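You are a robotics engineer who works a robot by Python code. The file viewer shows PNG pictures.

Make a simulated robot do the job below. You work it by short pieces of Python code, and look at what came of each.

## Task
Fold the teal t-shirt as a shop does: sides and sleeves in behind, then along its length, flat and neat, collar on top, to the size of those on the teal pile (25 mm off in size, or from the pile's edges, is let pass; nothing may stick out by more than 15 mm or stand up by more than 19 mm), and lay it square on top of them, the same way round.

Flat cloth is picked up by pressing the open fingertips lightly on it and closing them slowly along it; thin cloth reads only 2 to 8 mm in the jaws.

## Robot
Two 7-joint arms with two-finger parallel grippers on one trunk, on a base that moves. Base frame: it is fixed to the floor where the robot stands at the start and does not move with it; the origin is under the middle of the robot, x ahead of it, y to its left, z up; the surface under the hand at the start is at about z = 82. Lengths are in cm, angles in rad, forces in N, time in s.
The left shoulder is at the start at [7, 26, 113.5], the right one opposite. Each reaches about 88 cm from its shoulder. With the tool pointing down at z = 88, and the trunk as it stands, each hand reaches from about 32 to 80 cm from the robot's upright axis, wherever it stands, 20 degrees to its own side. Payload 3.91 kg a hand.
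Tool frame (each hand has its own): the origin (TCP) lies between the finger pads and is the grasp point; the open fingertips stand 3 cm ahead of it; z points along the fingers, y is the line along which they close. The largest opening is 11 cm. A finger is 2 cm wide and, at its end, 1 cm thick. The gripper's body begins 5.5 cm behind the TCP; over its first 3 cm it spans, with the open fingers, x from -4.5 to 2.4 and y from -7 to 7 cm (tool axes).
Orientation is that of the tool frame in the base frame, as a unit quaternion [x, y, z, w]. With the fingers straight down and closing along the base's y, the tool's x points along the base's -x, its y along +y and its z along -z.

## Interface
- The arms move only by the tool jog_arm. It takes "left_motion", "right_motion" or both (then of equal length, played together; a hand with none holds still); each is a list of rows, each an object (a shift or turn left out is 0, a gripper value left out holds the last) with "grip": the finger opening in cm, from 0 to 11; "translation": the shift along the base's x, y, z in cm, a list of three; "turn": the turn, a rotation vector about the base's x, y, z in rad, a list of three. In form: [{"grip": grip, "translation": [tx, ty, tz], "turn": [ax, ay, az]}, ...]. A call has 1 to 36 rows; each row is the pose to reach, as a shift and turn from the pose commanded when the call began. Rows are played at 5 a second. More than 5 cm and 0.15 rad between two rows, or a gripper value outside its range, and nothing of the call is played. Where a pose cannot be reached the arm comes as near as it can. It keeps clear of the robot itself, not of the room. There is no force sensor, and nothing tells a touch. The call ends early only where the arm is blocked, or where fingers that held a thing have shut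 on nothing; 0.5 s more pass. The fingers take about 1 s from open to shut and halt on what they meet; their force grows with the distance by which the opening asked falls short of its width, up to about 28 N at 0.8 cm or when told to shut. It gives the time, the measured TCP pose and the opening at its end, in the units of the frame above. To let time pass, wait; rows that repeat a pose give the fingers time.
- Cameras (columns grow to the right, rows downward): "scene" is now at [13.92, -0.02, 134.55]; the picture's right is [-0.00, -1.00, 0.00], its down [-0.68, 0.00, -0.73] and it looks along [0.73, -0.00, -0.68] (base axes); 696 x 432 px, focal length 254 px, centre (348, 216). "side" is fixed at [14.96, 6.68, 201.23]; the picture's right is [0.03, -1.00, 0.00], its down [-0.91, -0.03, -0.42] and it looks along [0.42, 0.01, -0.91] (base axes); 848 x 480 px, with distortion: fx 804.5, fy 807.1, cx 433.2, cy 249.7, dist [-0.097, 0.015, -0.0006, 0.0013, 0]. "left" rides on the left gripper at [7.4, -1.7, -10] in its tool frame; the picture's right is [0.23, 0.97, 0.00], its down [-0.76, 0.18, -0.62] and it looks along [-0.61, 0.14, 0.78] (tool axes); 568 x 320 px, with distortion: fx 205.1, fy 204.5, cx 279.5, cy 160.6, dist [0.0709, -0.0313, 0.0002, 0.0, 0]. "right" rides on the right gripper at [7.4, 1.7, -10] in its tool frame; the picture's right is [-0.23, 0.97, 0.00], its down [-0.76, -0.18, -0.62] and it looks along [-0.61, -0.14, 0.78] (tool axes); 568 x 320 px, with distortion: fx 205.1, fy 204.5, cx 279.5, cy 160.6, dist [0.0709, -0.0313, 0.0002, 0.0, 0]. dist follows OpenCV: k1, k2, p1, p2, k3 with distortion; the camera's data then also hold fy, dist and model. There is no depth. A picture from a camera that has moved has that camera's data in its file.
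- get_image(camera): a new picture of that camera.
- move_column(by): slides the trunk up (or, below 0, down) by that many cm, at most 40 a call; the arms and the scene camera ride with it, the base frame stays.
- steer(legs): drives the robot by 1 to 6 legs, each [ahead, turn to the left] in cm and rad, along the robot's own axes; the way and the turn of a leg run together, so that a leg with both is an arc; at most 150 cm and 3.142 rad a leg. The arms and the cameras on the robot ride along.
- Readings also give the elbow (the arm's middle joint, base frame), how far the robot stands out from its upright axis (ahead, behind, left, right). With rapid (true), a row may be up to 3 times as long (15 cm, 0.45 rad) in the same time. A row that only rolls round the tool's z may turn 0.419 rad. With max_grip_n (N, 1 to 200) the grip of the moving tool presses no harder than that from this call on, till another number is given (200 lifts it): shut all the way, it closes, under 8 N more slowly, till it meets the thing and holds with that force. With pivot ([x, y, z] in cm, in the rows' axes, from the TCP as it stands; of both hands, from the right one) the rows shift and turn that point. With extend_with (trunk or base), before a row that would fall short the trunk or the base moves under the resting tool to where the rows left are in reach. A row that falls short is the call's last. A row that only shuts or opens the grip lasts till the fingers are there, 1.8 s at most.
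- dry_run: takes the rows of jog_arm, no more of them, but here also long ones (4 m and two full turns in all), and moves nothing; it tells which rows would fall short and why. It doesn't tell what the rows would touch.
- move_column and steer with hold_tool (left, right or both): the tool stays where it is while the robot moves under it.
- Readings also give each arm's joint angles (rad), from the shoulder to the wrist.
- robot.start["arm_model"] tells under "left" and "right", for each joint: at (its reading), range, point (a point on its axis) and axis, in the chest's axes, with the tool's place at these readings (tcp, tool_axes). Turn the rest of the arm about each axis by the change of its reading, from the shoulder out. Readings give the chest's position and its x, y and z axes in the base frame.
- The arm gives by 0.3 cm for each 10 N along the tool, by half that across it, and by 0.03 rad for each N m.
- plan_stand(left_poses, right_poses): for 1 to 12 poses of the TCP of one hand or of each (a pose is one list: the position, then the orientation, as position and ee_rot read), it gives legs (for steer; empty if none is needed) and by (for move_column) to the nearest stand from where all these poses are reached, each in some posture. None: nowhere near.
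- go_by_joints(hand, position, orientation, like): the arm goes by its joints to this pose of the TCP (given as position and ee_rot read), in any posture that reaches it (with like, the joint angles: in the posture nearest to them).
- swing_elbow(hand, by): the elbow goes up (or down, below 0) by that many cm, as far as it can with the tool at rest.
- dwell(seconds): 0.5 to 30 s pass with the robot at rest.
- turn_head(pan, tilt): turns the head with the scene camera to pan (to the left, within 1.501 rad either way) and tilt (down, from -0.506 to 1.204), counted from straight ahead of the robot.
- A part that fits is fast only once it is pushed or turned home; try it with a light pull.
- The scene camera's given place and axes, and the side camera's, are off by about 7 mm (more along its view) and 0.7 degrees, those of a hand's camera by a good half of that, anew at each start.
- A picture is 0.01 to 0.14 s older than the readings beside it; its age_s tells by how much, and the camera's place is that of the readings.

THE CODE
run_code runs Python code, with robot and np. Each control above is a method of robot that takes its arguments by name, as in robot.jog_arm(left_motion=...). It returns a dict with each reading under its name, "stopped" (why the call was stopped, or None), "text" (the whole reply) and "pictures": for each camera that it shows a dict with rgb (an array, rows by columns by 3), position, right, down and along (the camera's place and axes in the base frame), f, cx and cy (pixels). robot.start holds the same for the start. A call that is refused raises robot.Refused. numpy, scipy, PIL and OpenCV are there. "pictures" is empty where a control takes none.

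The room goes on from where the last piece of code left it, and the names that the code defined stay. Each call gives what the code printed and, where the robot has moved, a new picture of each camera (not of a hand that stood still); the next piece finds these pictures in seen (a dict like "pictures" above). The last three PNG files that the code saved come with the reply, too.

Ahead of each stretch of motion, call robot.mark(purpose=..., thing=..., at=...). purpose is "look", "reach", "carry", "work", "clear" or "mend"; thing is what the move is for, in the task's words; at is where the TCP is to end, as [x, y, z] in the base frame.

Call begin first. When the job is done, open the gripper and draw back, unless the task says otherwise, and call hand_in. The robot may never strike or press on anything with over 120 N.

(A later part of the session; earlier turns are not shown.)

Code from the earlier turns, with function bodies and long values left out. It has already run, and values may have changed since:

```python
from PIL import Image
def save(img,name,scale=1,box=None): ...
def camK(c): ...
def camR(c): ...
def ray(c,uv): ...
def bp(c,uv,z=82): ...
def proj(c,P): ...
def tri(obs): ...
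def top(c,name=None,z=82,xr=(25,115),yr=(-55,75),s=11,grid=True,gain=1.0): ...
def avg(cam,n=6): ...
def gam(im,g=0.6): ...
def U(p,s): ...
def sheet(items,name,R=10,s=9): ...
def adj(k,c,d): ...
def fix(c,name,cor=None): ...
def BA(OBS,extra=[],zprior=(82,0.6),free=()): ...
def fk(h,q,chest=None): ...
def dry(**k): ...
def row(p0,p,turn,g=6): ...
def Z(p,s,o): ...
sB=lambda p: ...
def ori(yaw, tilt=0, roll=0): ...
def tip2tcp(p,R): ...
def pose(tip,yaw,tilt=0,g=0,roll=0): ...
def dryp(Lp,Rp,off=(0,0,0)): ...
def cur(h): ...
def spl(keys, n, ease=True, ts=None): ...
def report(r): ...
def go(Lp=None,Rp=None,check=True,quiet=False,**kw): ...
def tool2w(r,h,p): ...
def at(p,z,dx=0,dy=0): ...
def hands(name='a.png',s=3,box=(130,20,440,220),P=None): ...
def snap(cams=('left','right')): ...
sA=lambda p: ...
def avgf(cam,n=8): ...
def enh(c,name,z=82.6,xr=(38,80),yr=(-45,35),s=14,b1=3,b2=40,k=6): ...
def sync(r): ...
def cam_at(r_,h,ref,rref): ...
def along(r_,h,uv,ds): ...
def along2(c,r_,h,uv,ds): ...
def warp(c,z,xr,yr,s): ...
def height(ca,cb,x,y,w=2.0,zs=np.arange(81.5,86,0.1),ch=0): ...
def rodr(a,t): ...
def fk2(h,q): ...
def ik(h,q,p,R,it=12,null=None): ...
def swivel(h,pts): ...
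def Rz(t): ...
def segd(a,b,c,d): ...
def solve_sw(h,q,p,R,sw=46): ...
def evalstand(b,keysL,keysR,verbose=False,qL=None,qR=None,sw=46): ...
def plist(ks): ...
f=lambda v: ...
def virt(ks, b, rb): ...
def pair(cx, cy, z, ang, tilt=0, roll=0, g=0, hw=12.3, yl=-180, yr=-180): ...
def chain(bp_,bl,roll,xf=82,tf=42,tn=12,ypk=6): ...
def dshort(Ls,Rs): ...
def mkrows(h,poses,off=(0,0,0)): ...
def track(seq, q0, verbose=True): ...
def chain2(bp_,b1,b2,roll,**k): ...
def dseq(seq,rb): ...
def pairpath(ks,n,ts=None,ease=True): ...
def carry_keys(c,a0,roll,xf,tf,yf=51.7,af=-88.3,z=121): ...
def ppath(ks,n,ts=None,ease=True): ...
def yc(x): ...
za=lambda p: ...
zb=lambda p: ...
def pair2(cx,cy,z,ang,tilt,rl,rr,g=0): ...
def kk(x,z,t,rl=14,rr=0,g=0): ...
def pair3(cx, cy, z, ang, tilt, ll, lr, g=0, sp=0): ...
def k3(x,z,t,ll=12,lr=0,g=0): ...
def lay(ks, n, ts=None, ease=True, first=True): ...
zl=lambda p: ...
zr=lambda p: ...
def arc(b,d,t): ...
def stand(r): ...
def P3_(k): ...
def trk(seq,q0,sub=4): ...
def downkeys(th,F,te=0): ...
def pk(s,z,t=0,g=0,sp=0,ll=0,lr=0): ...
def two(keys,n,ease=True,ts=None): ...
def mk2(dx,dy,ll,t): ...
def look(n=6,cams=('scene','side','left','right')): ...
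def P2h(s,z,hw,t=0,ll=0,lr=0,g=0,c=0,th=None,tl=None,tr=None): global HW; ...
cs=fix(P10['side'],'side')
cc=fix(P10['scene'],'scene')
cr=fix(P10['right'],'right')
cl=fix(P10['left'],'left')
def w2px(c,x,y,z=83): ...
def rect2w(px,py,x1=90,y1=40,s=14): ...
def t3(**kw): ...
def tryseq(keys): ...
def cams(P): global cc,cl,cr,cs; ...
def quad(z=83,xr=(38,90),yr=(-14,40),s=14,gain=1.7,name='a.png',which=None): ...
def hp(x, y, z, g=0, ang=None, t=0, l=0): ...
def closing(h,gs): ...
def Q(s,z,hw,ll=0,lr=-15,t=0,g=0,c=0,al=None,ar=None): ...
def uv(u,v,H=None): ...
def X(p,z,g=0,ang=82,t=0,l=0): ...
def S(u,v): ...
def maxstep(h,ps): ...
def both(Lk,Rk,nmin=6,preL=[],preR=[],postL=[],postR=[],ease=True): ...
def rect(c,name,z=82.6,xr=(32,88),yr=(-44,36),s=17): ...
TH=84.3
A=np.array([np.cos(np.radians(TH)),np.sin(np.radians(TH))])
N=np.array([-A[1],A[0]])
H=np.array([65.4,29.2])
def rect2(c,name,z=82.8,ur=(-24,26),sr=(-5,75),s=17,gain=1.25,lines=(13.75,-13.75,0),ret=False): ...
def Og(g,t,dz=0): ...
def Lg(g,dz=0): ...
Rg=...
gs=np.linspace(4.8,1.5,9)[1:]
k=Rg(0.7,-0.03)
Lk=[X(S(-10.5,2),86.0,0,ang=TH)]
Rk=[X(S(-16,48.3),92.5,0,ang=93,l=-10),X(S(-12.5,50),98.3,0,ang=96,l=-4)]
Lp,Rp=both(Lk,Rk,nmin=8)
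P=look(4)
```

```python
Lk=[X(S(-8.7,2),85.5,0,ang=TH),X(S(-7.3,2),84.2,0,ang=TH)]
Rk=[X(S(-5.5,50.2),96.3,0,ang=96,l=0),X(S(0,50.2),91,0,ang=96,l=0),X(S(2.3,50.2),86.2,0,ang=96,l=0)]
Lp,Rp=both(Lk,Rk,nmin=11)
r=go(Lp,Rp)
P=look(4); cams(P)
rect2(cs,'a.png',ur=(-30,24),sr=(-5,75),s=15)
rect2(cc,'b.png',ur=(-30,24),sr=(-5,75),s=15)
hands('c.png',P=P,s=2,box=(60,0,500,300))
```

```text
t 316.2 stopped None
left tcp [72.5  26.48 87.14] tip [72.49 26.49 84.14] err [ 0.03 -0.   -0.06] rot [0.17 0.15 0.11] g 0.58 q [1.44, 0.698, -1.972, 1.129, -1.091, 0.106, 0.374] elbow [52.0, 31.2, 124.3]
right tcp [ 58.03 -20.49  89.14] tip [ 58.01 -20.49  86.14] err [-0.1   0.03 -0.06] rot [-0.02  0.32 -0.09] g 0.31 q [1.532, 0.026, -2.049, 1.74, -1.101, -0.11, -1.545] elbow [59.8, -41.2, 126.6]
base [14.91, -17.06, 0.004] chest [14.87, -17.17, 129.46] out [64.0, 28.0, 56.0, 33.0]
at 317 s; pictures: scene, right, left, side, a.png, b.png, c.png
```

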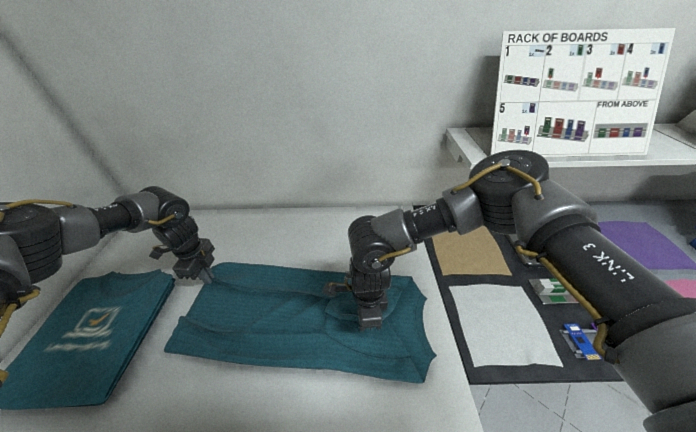

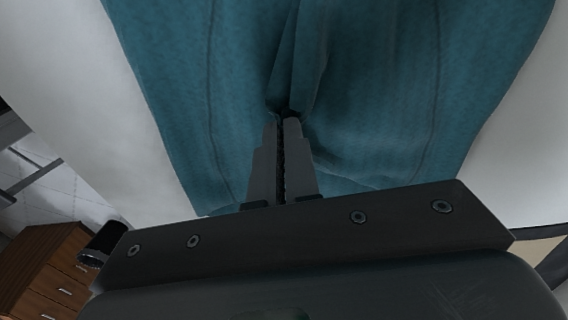

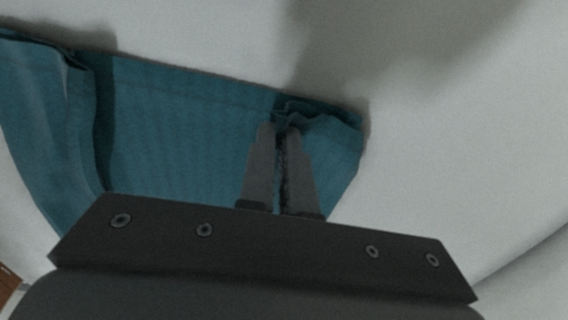

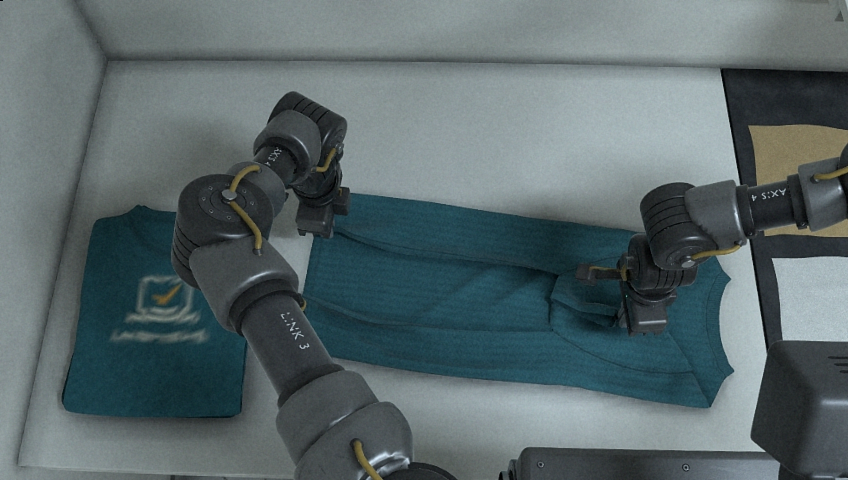

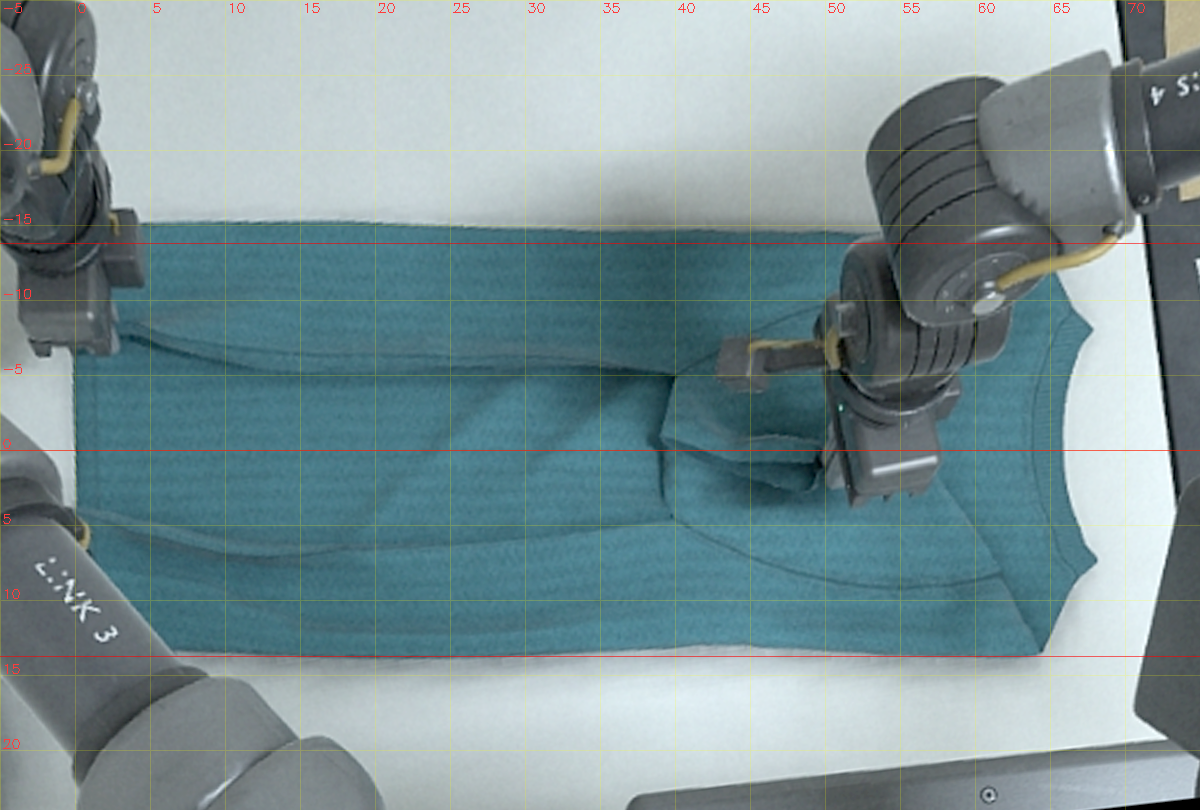

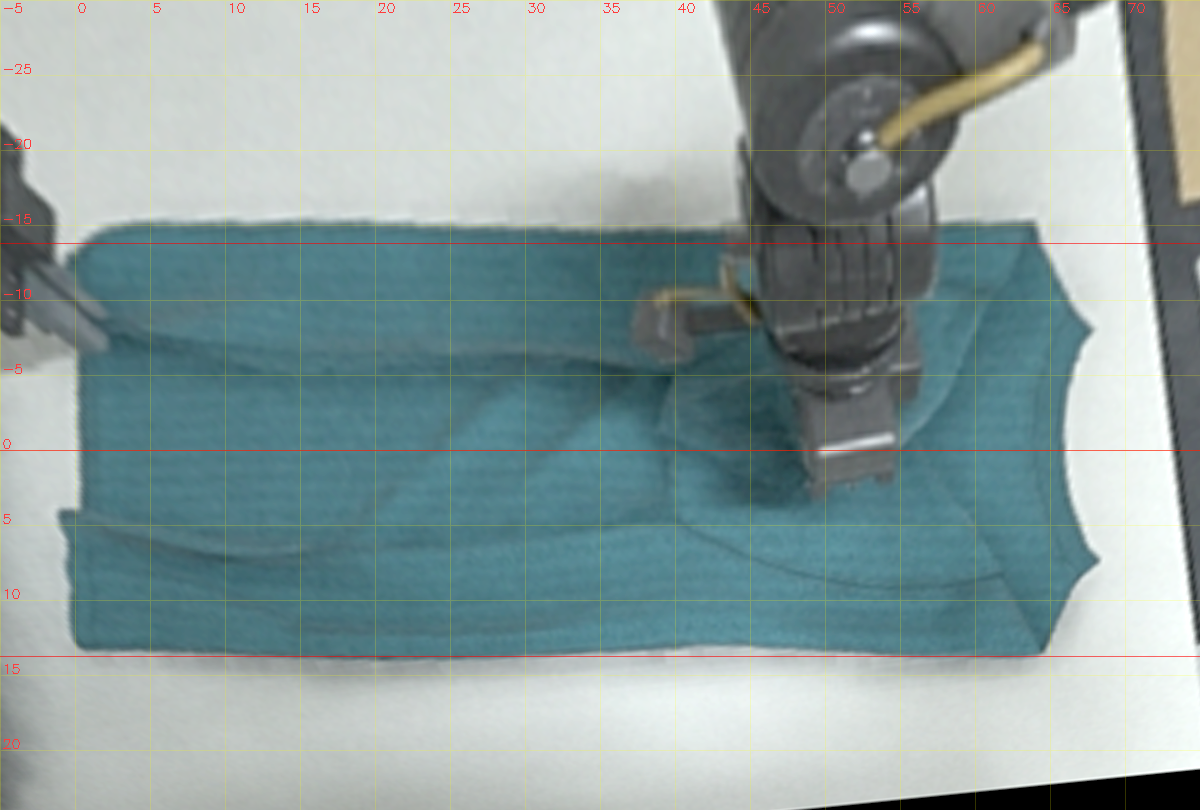

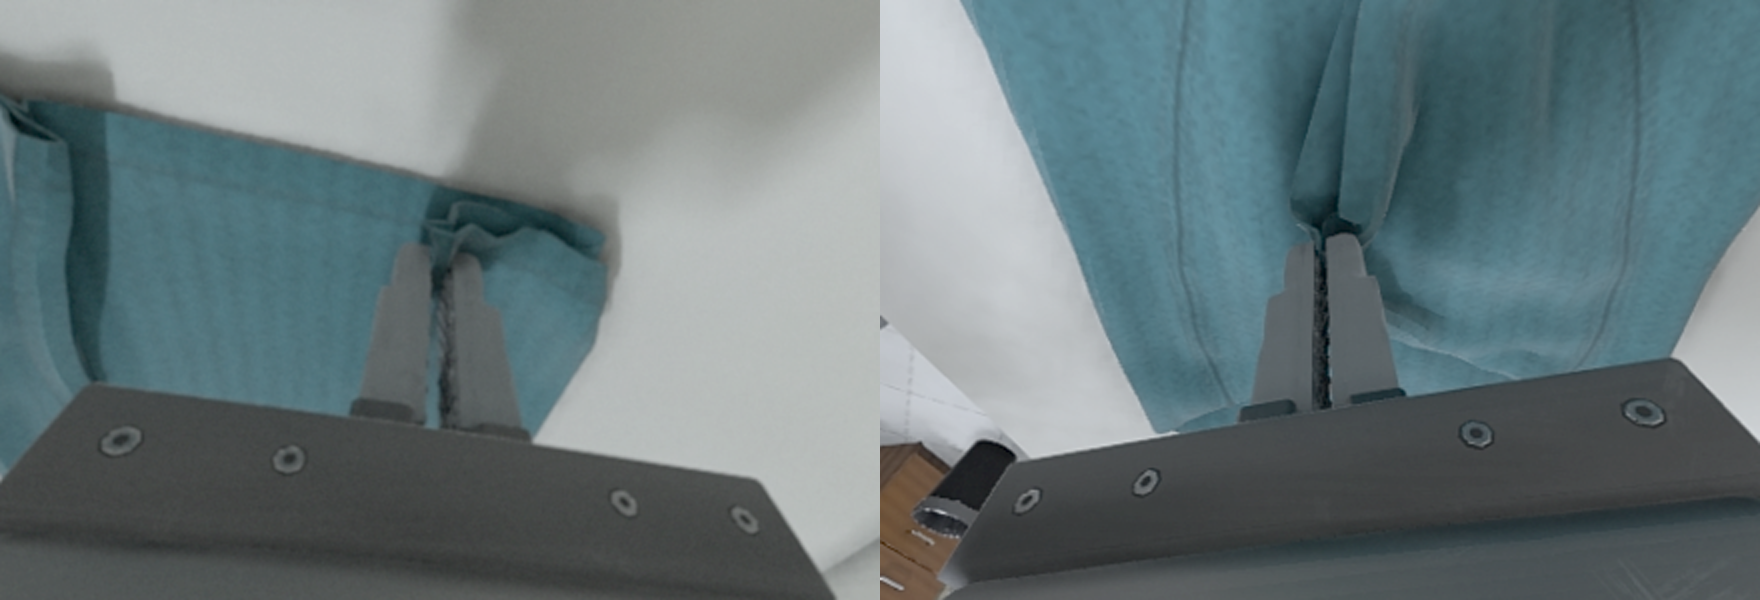

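```python
Lk=[X(S(-5.6,2),83.9,0,ang=TH),X(S(-4.3,2),83.5,0,ang=TH)]
Rk=[X(S(4.1,49.9),85.2,0,ang=98,l=0),X(S(5.3,49.6),84.2,0,ang=100,l=0)]
Lp,Rp=both(Lk,Rk,nmin=5)
r=go(Lp,Rp)
P=look(4); cams(P)
rect2(cs,'a.png',ur=(-22,22),sr=(-5,75),s=15)
rect2(cc,'b.png',ur=(-22,22),sr=(-5,75),s=15)
hands('c.png',P=P,s=2,box=(60,0,500,300))
```

```text
t 318.5 stopped None
left tcp [69.51 26.78 86.45] tip [69.51 26.79 83.45] err [ 0.03 -0.   -0.05] rot [0.25 0.07 0.11] g 0.58 q [1.424, 0.782, -1.953, 1.279, -1.08, 0.031, 0.424] elbow [50.0, 33.6, 124.1]
right tcp [ 55.1  -19.62  87.16] tip [ 55.1  -19.62  84.16] err [-0.1   0.01 -0.04] rot [0.   0.   0.23] g 0.31 q [1.489, -0.012, -2.073, 1.778, -1.094, -0.182, -1.545] elbow [59.5, -39.71, 124.8]
base [14.91, -17.06, 0.004] chest [14.87, -17.17, 129.46] out [61.0, 28.0, 58.0, 33.0]
at 319 s; pictures: scene, right, left, side, a.png, b.png, c.png
```

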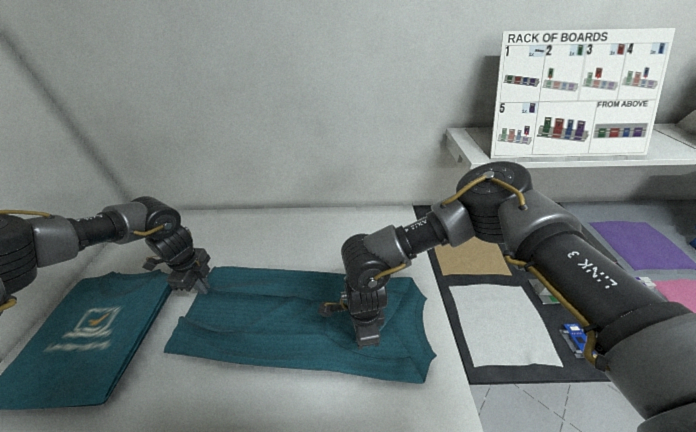

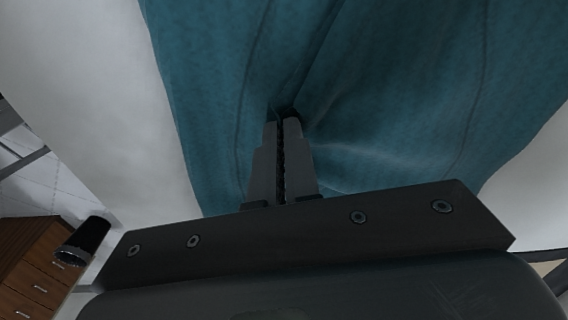

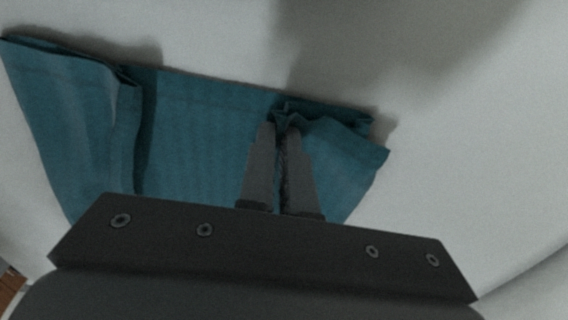

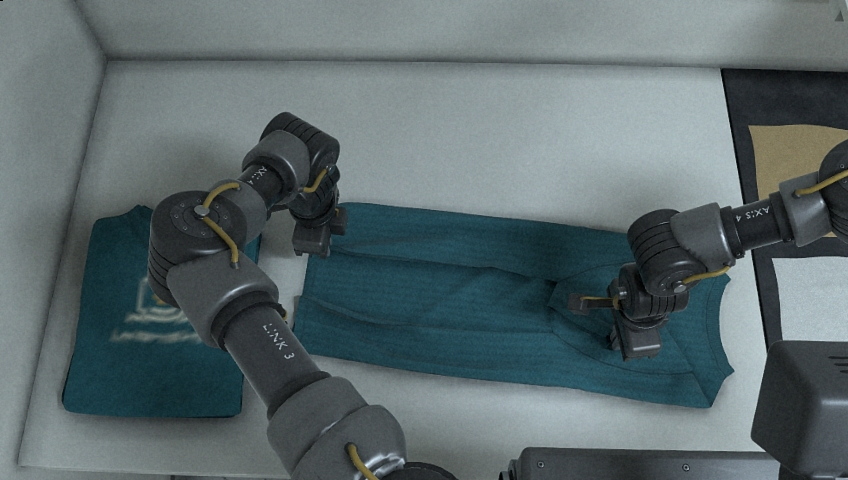

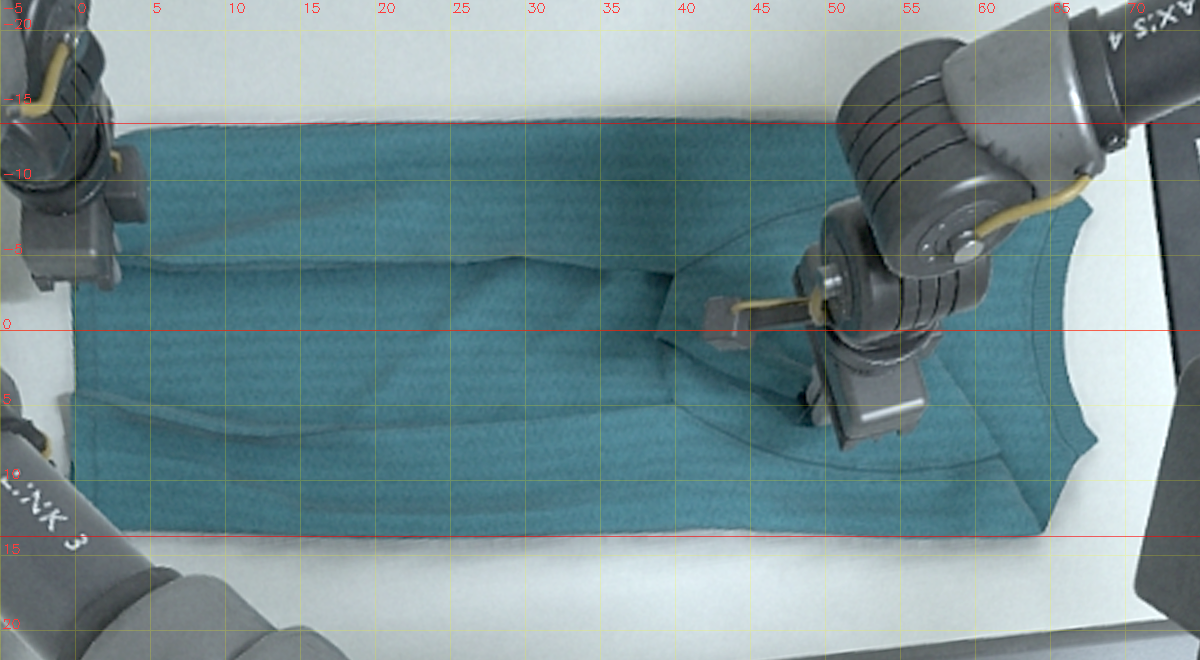

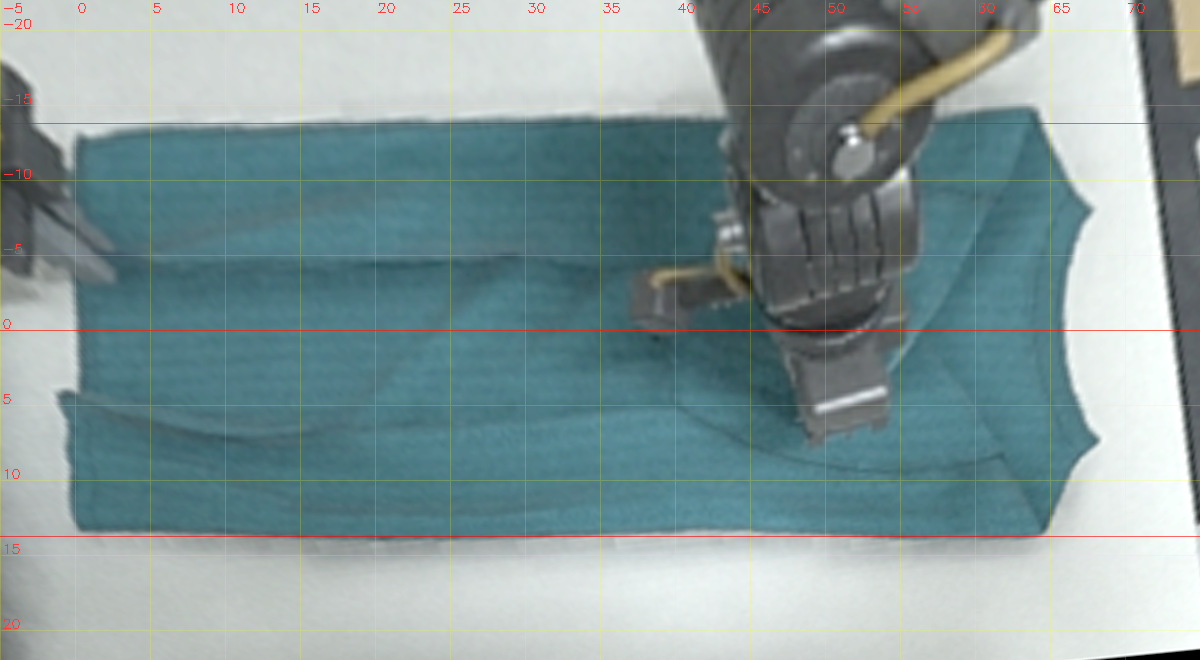

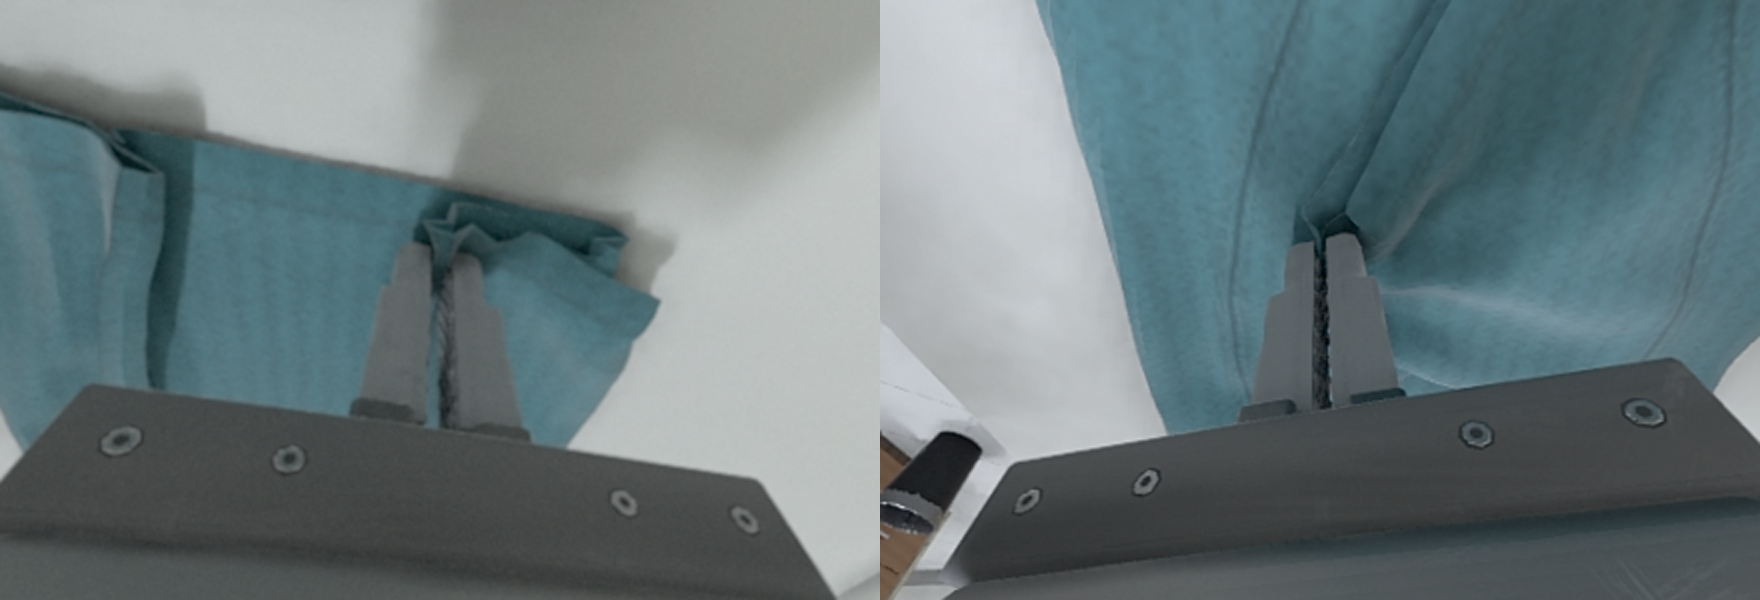

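```python
def spread(p,z,ang,g0,gs,sgn=1,l=0,t=0):
    d=np.array([np.cos(np.radians(ang+90)),np.sin(np.radians(ang+90))])*sgn
    return [X(p+d*(g-g0)/2,z,g,ang=ang,l=l,t=t) for g in gs]
gs=[1.3,1.7,2.2,2.7,3.2,3.6,3.6]
pl=S(-4.2,2); pr=S(5.9,49.5)
Lp=[X(pl,83.0,0,ang=TH),X(pl,82.55,0,ang=TH),X(pl,82.45,0,ang=TH)]+spread(pl,82.45,TH,0.6,gs)
Rp=[X(S(5.7,49.5),83.4,0,ang=100),X(pr,82.85,0,ang=100),X(pr,82.68,0,ang=100)]+spread(pr,82.68,100,0.3,gs)
for dz in (0.8,3,6,8):
    Lp.append((Lp[9][0]+[0,0,dz],Lp[9][1],3.6)); Rp.append((Rp[9][0]+[0,0,dz],Rp[9][1],3.6))
robot.mark(purpose="clear",thing="teal t-shirt: far flap and sleeve laid flat",at=Rp[-1][0].round(1).tolist())
r=go(Lp,Rp)
P=look(4); cams(P)
rect2(cs,'a.png',ur=(-22,22),sr=(-5,75),s=15)
rect2(cc,'b.png',ur=(-22,22),sr=(-5,75),s=15)
hands('c.png',P=P,s=2,box=(60,0,500,300))
```

```text
t 322.1 stopped None
left tcp [67.91 27.   93.38] tip [67.92 27.   90.38] err [ 0.02  0.06 -0.07] rot [ 0.07 -0.25  0.11] g 3.54 q [1.573, 0.881, -1.93, 1.487, -1.211, 0.026, 0.508] elbow [47.91, 36.4, 128.2]
right tcp [ 52.97 -19.71  93.66] tip [ 52.97 -19.71  90.66] err [-0.02  0.05 -0.02] rot [ 0.    0.   -0.02] g 3.57 q [1.616, -0.003, -1.986, 1.977, -1.168, -0.119, -1.363] elbow [59.8, -40.0, 129.8]
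base [14.91, -17.06, 0.004] chest [14.92, -17.16, 129.28] out [59.0, 28.0, 61.0, 33.0]
at 322 s; pictures: scene, right, left, side, a.png, b.png, c.png
```

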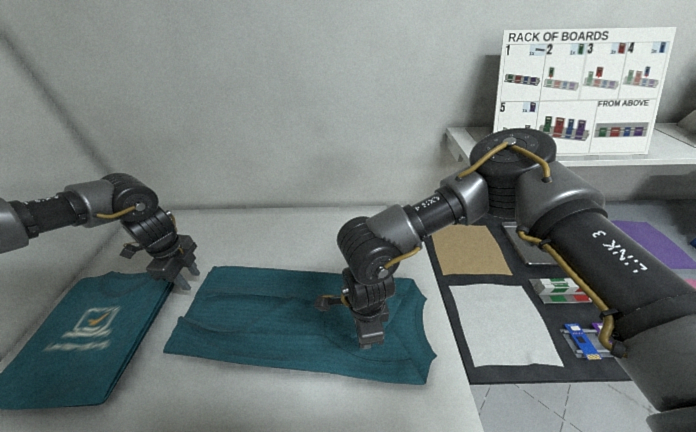

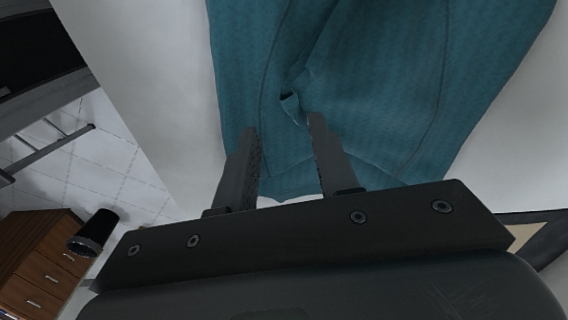

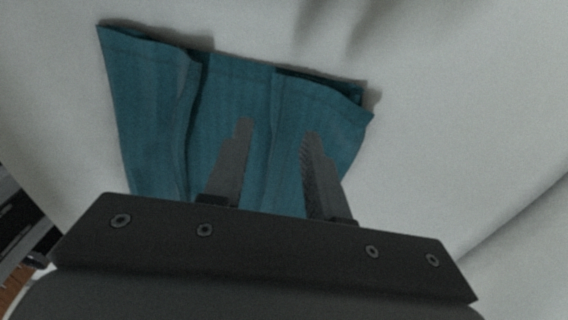

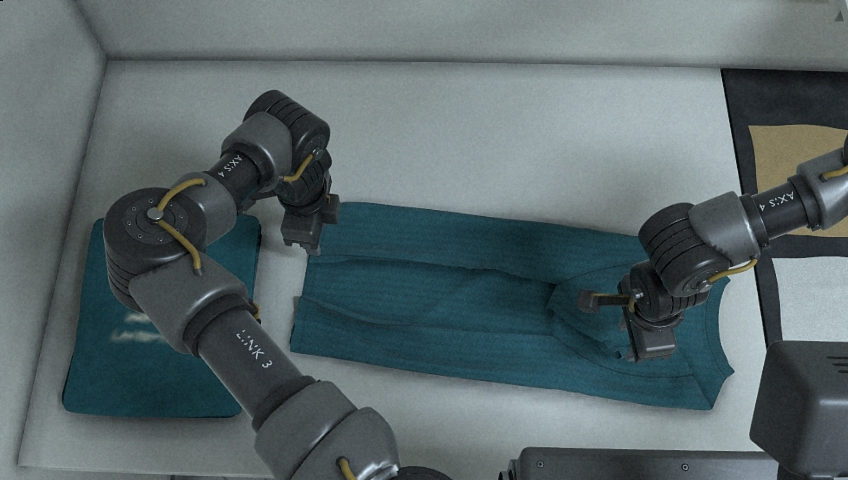

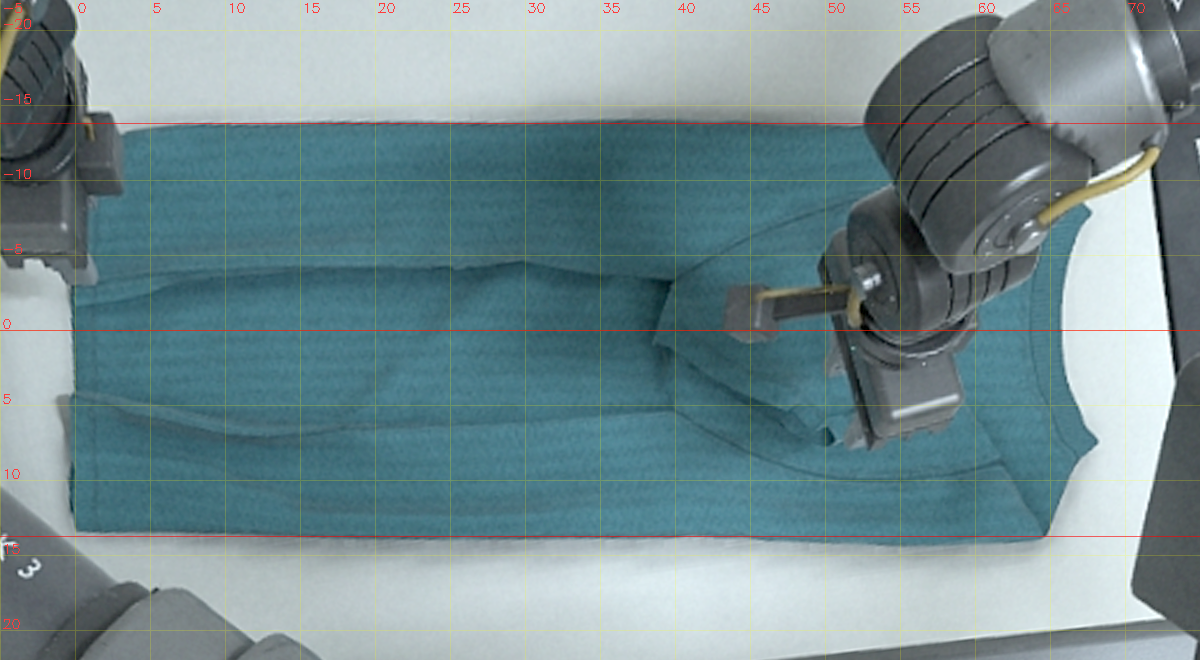

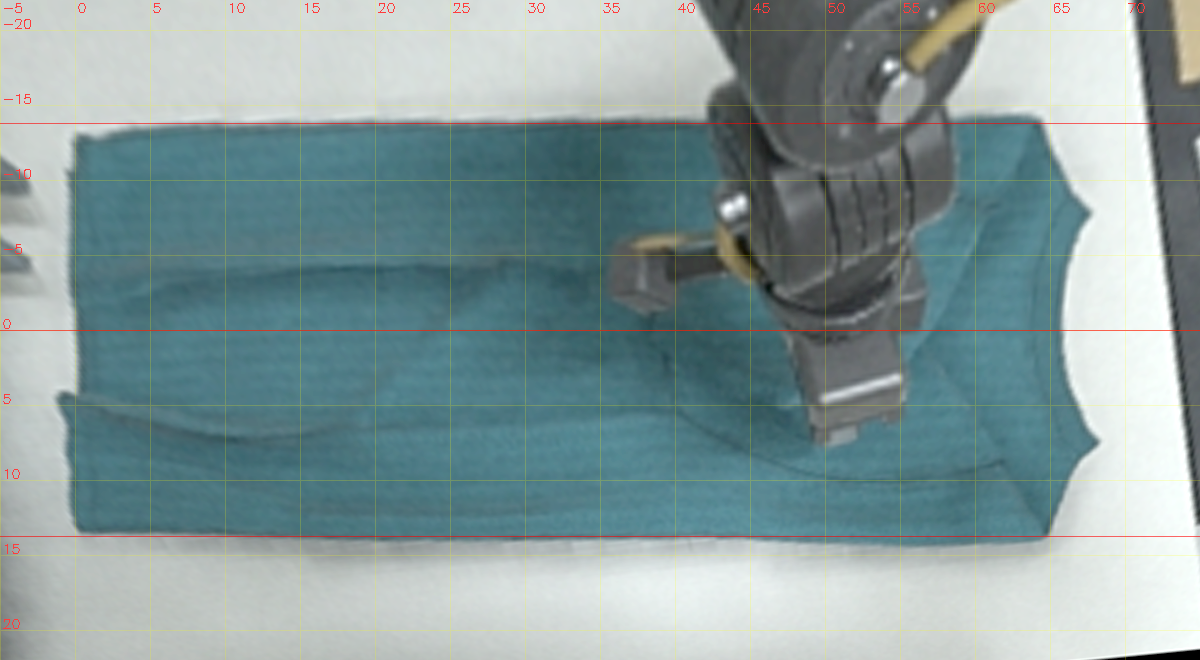

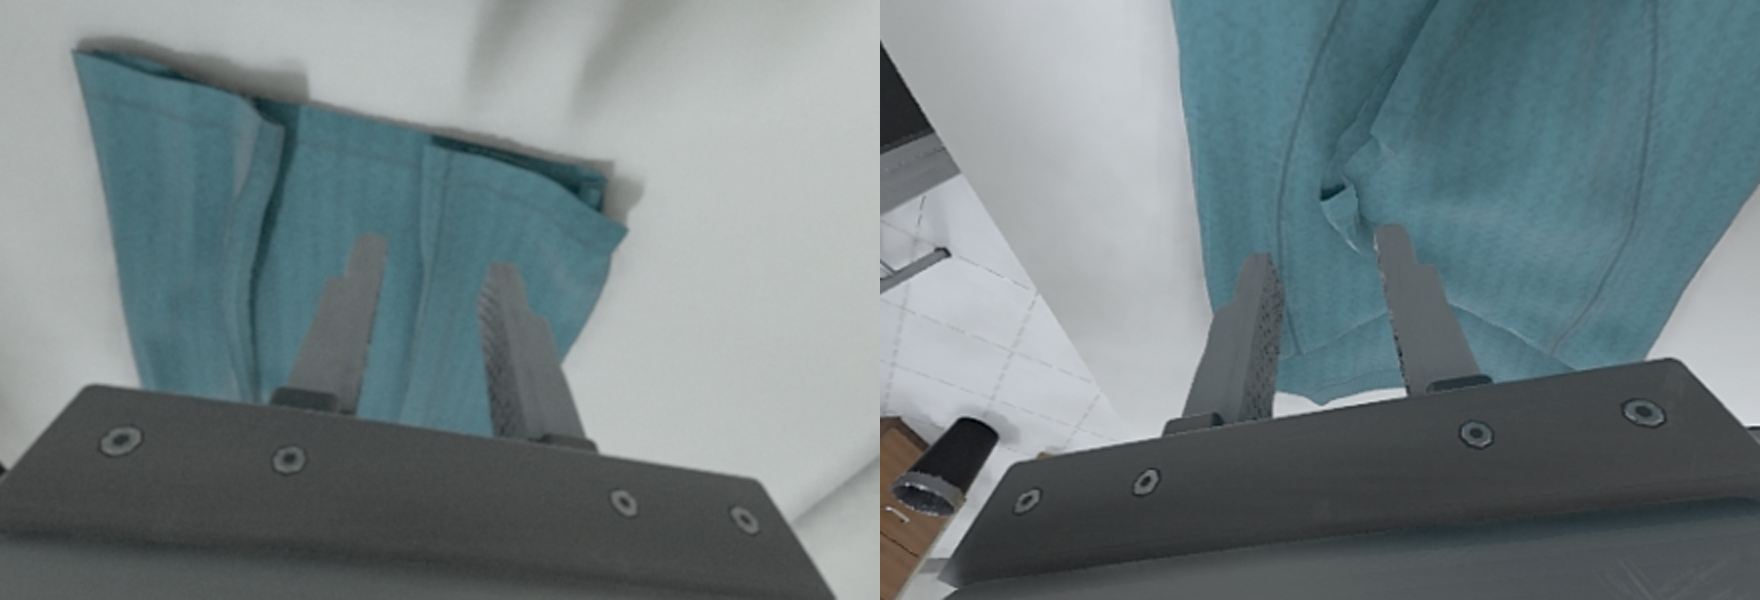

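```python
P=look(10); cams(P)
save(gam(P['left']['rgb']),'a.png',5,(80,10,400,220))
save(gam(P['right']['rgb']),'b.png',6,(220,0,440,210))
a=rect2(cl,None,ur=(-17,17),sr=(-4,22),s=22,ret=True); b=rect2(cs,None,ur=(-17,17),sr=(-4,22),s=22,ret=True); c=rect2(cc,None,ur=(-17,17),sr=(-4,22),s=22,ret=True)
Image.fromarray(np.hstack([a,b,c])).save('c.png')
```

```text
at 322 s; pictures: a.png, b.png, c.png
```

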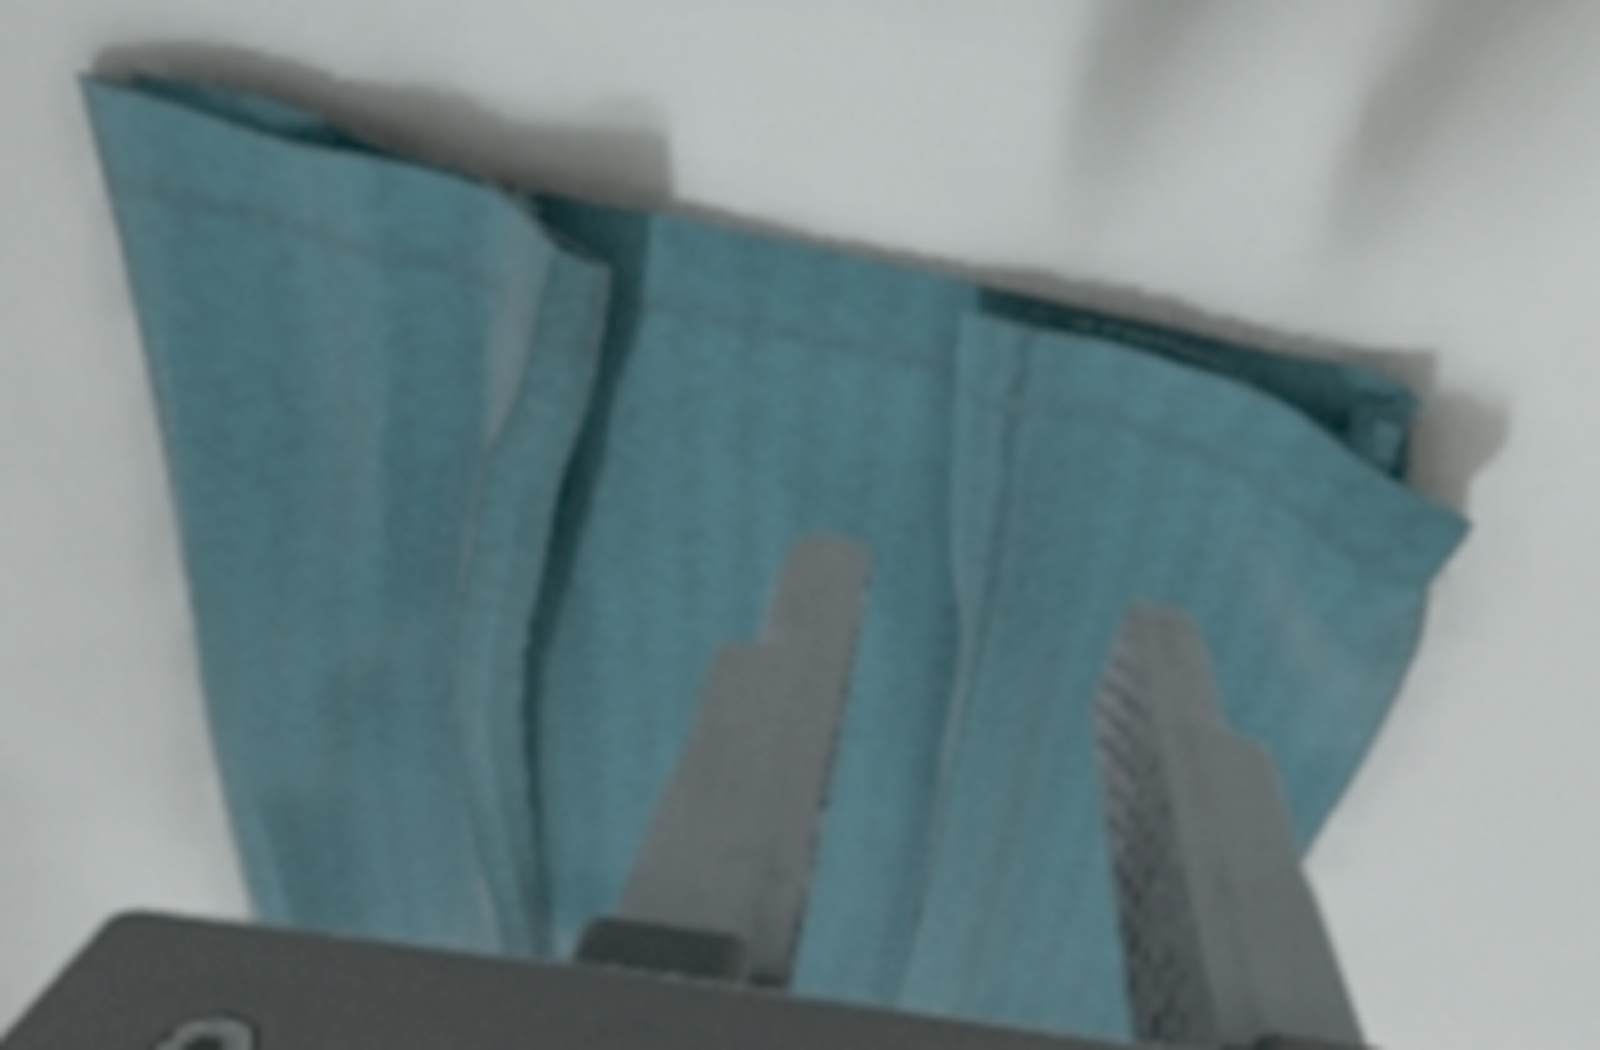

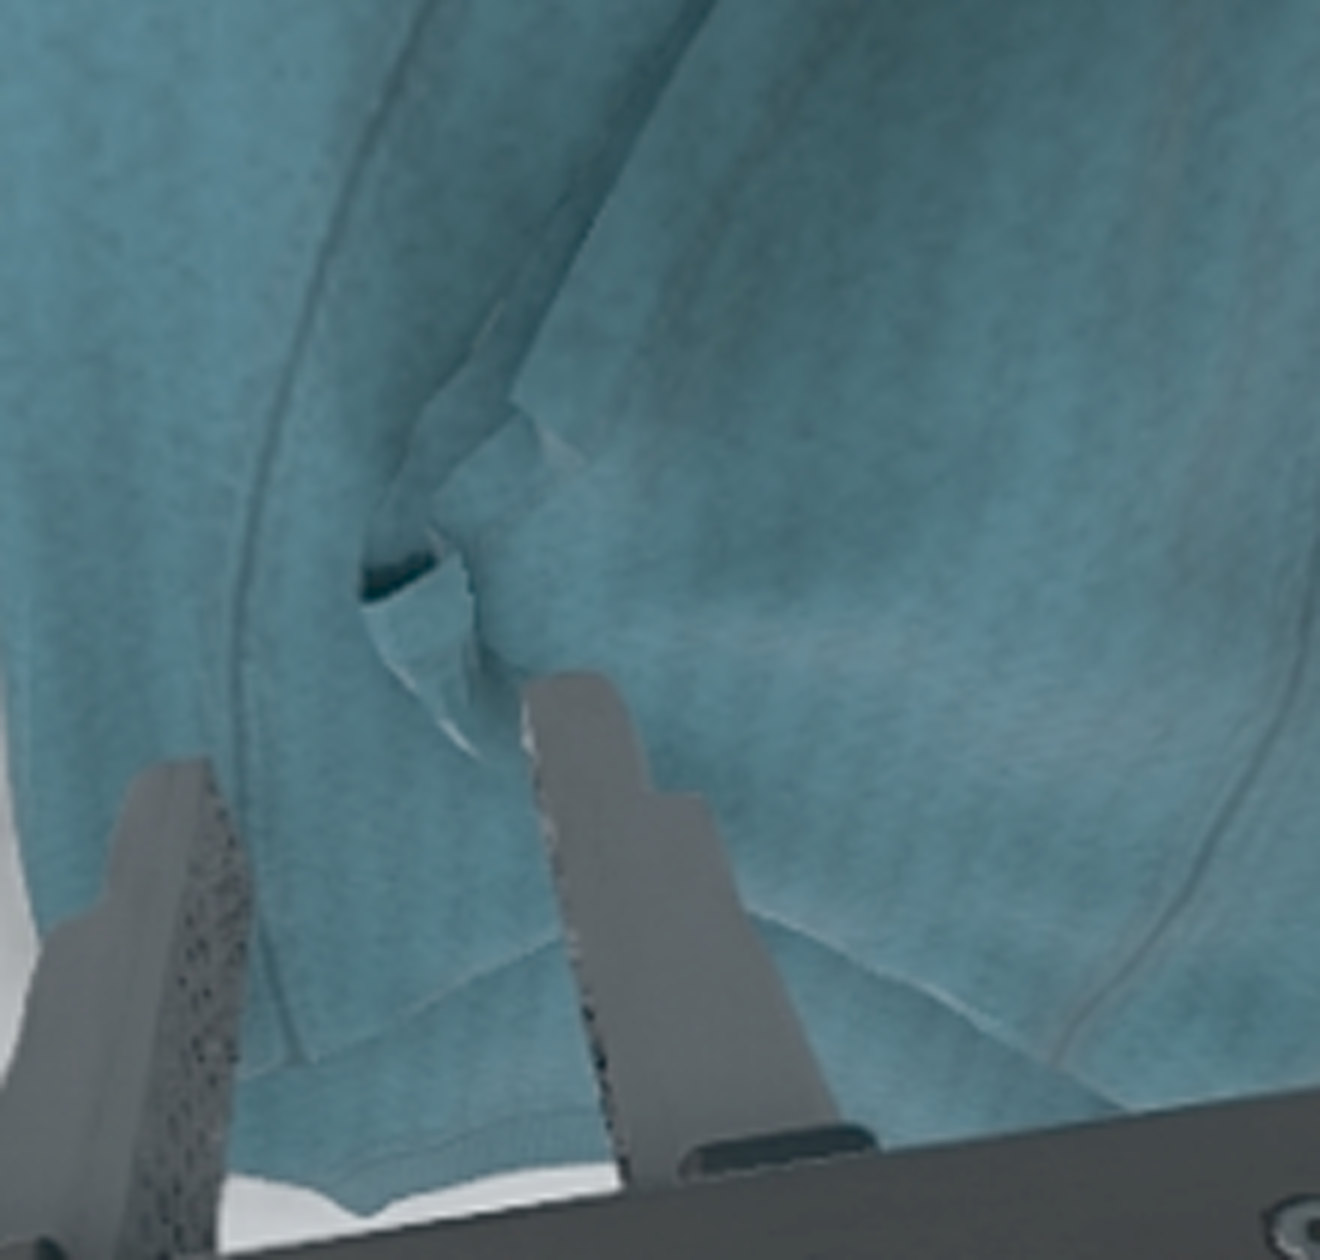

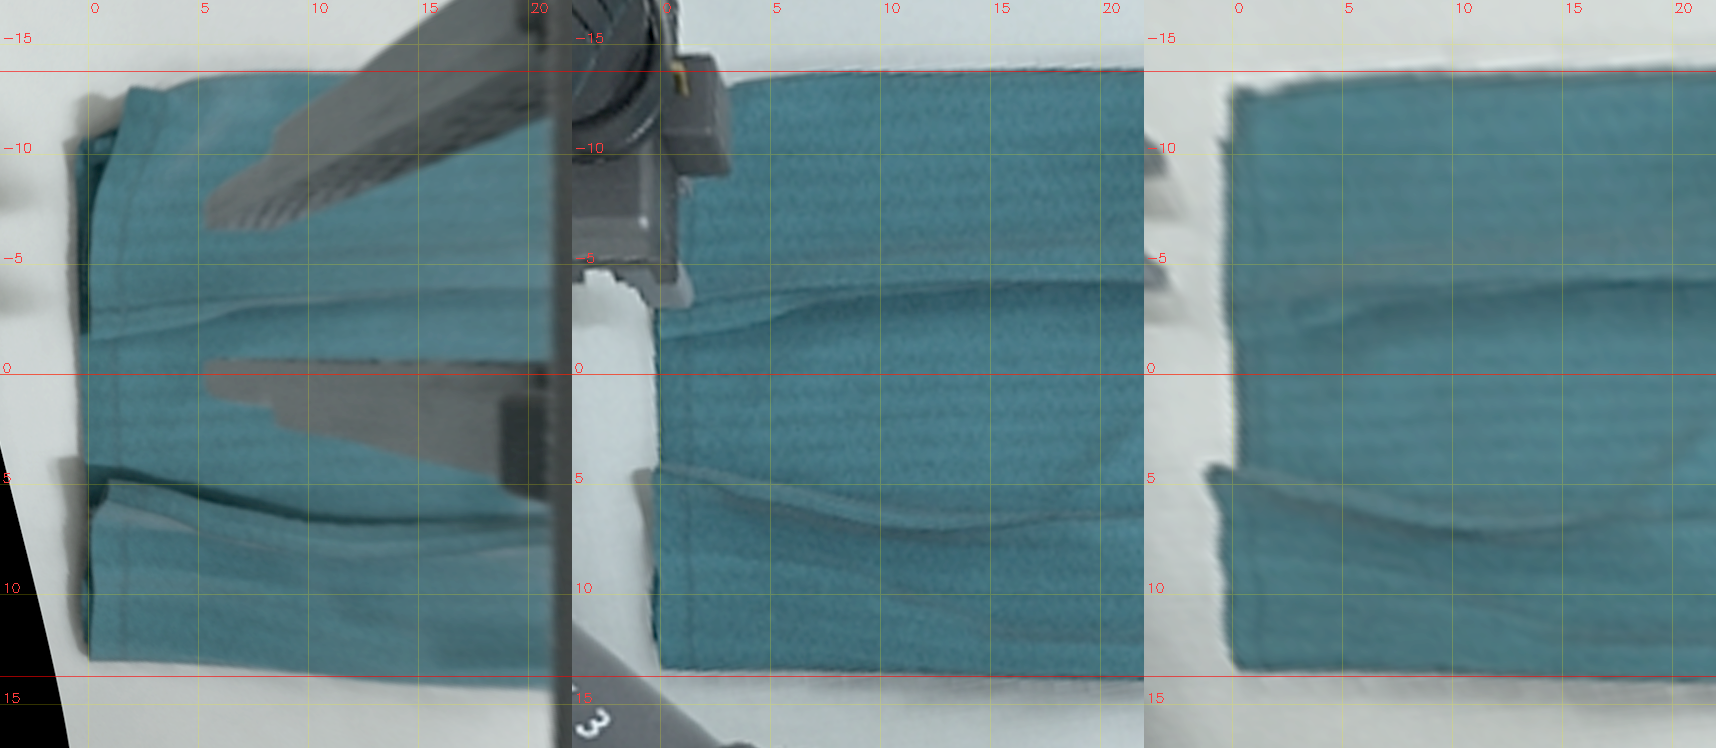

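```python
def us2px(c,u,s,z=82.8): return proj(c,[*S(u,s),z])[0]
def tus(**kw):
    C={'cs':cs,'cc':cc,'cr':cr,'cl':cl}
    p,res=tri([(C[k],us2px(C[k],*v)) for k,v in kw.items()])
    return np.round([(p[:2]-H)@N,-(p[:2]-H)@A,p[2]],2),[x.tolist() for x in res]
print('far hem corner',tus(cl=(-13.0,1.85),cc=(-13.0,-0.1)))
print('near flap edge',tus(cl=(4.75,0.85),cc=(4.1,-1.1),cs=(4.1,-0.1)))
print('near hem corner',tus(cl=(12.95,0.1),cc=(13.35,0.2),cs=(13.35,0.1)))
a=rect2(cr,None,ur=(-17,17),sr=(35,70),s=22,ret=True); b=rect2(cs,None,ur=(-17,17),sr=(35,70),s=22,ret=True)
Image.fromarray(np.hstack([a,b])).save('c.png')
```

```text
far hem corner (array([-11.88,   1.2 ,  84.59]), [[-0.5, -0.3], [0.0, -0.2]])
near flap edge (array([ 4.58,  0.24, 84.32]), [[-3.1, -2.7], [1.0, -0.5], [0.0, -0.5]])
near hem corner (array([13.24,  0.08, 82.53]), [[-1.7, -1.6], [0.4, -0.1], [0.3, -0.2]])
at 322 s; pictures: c.png
```

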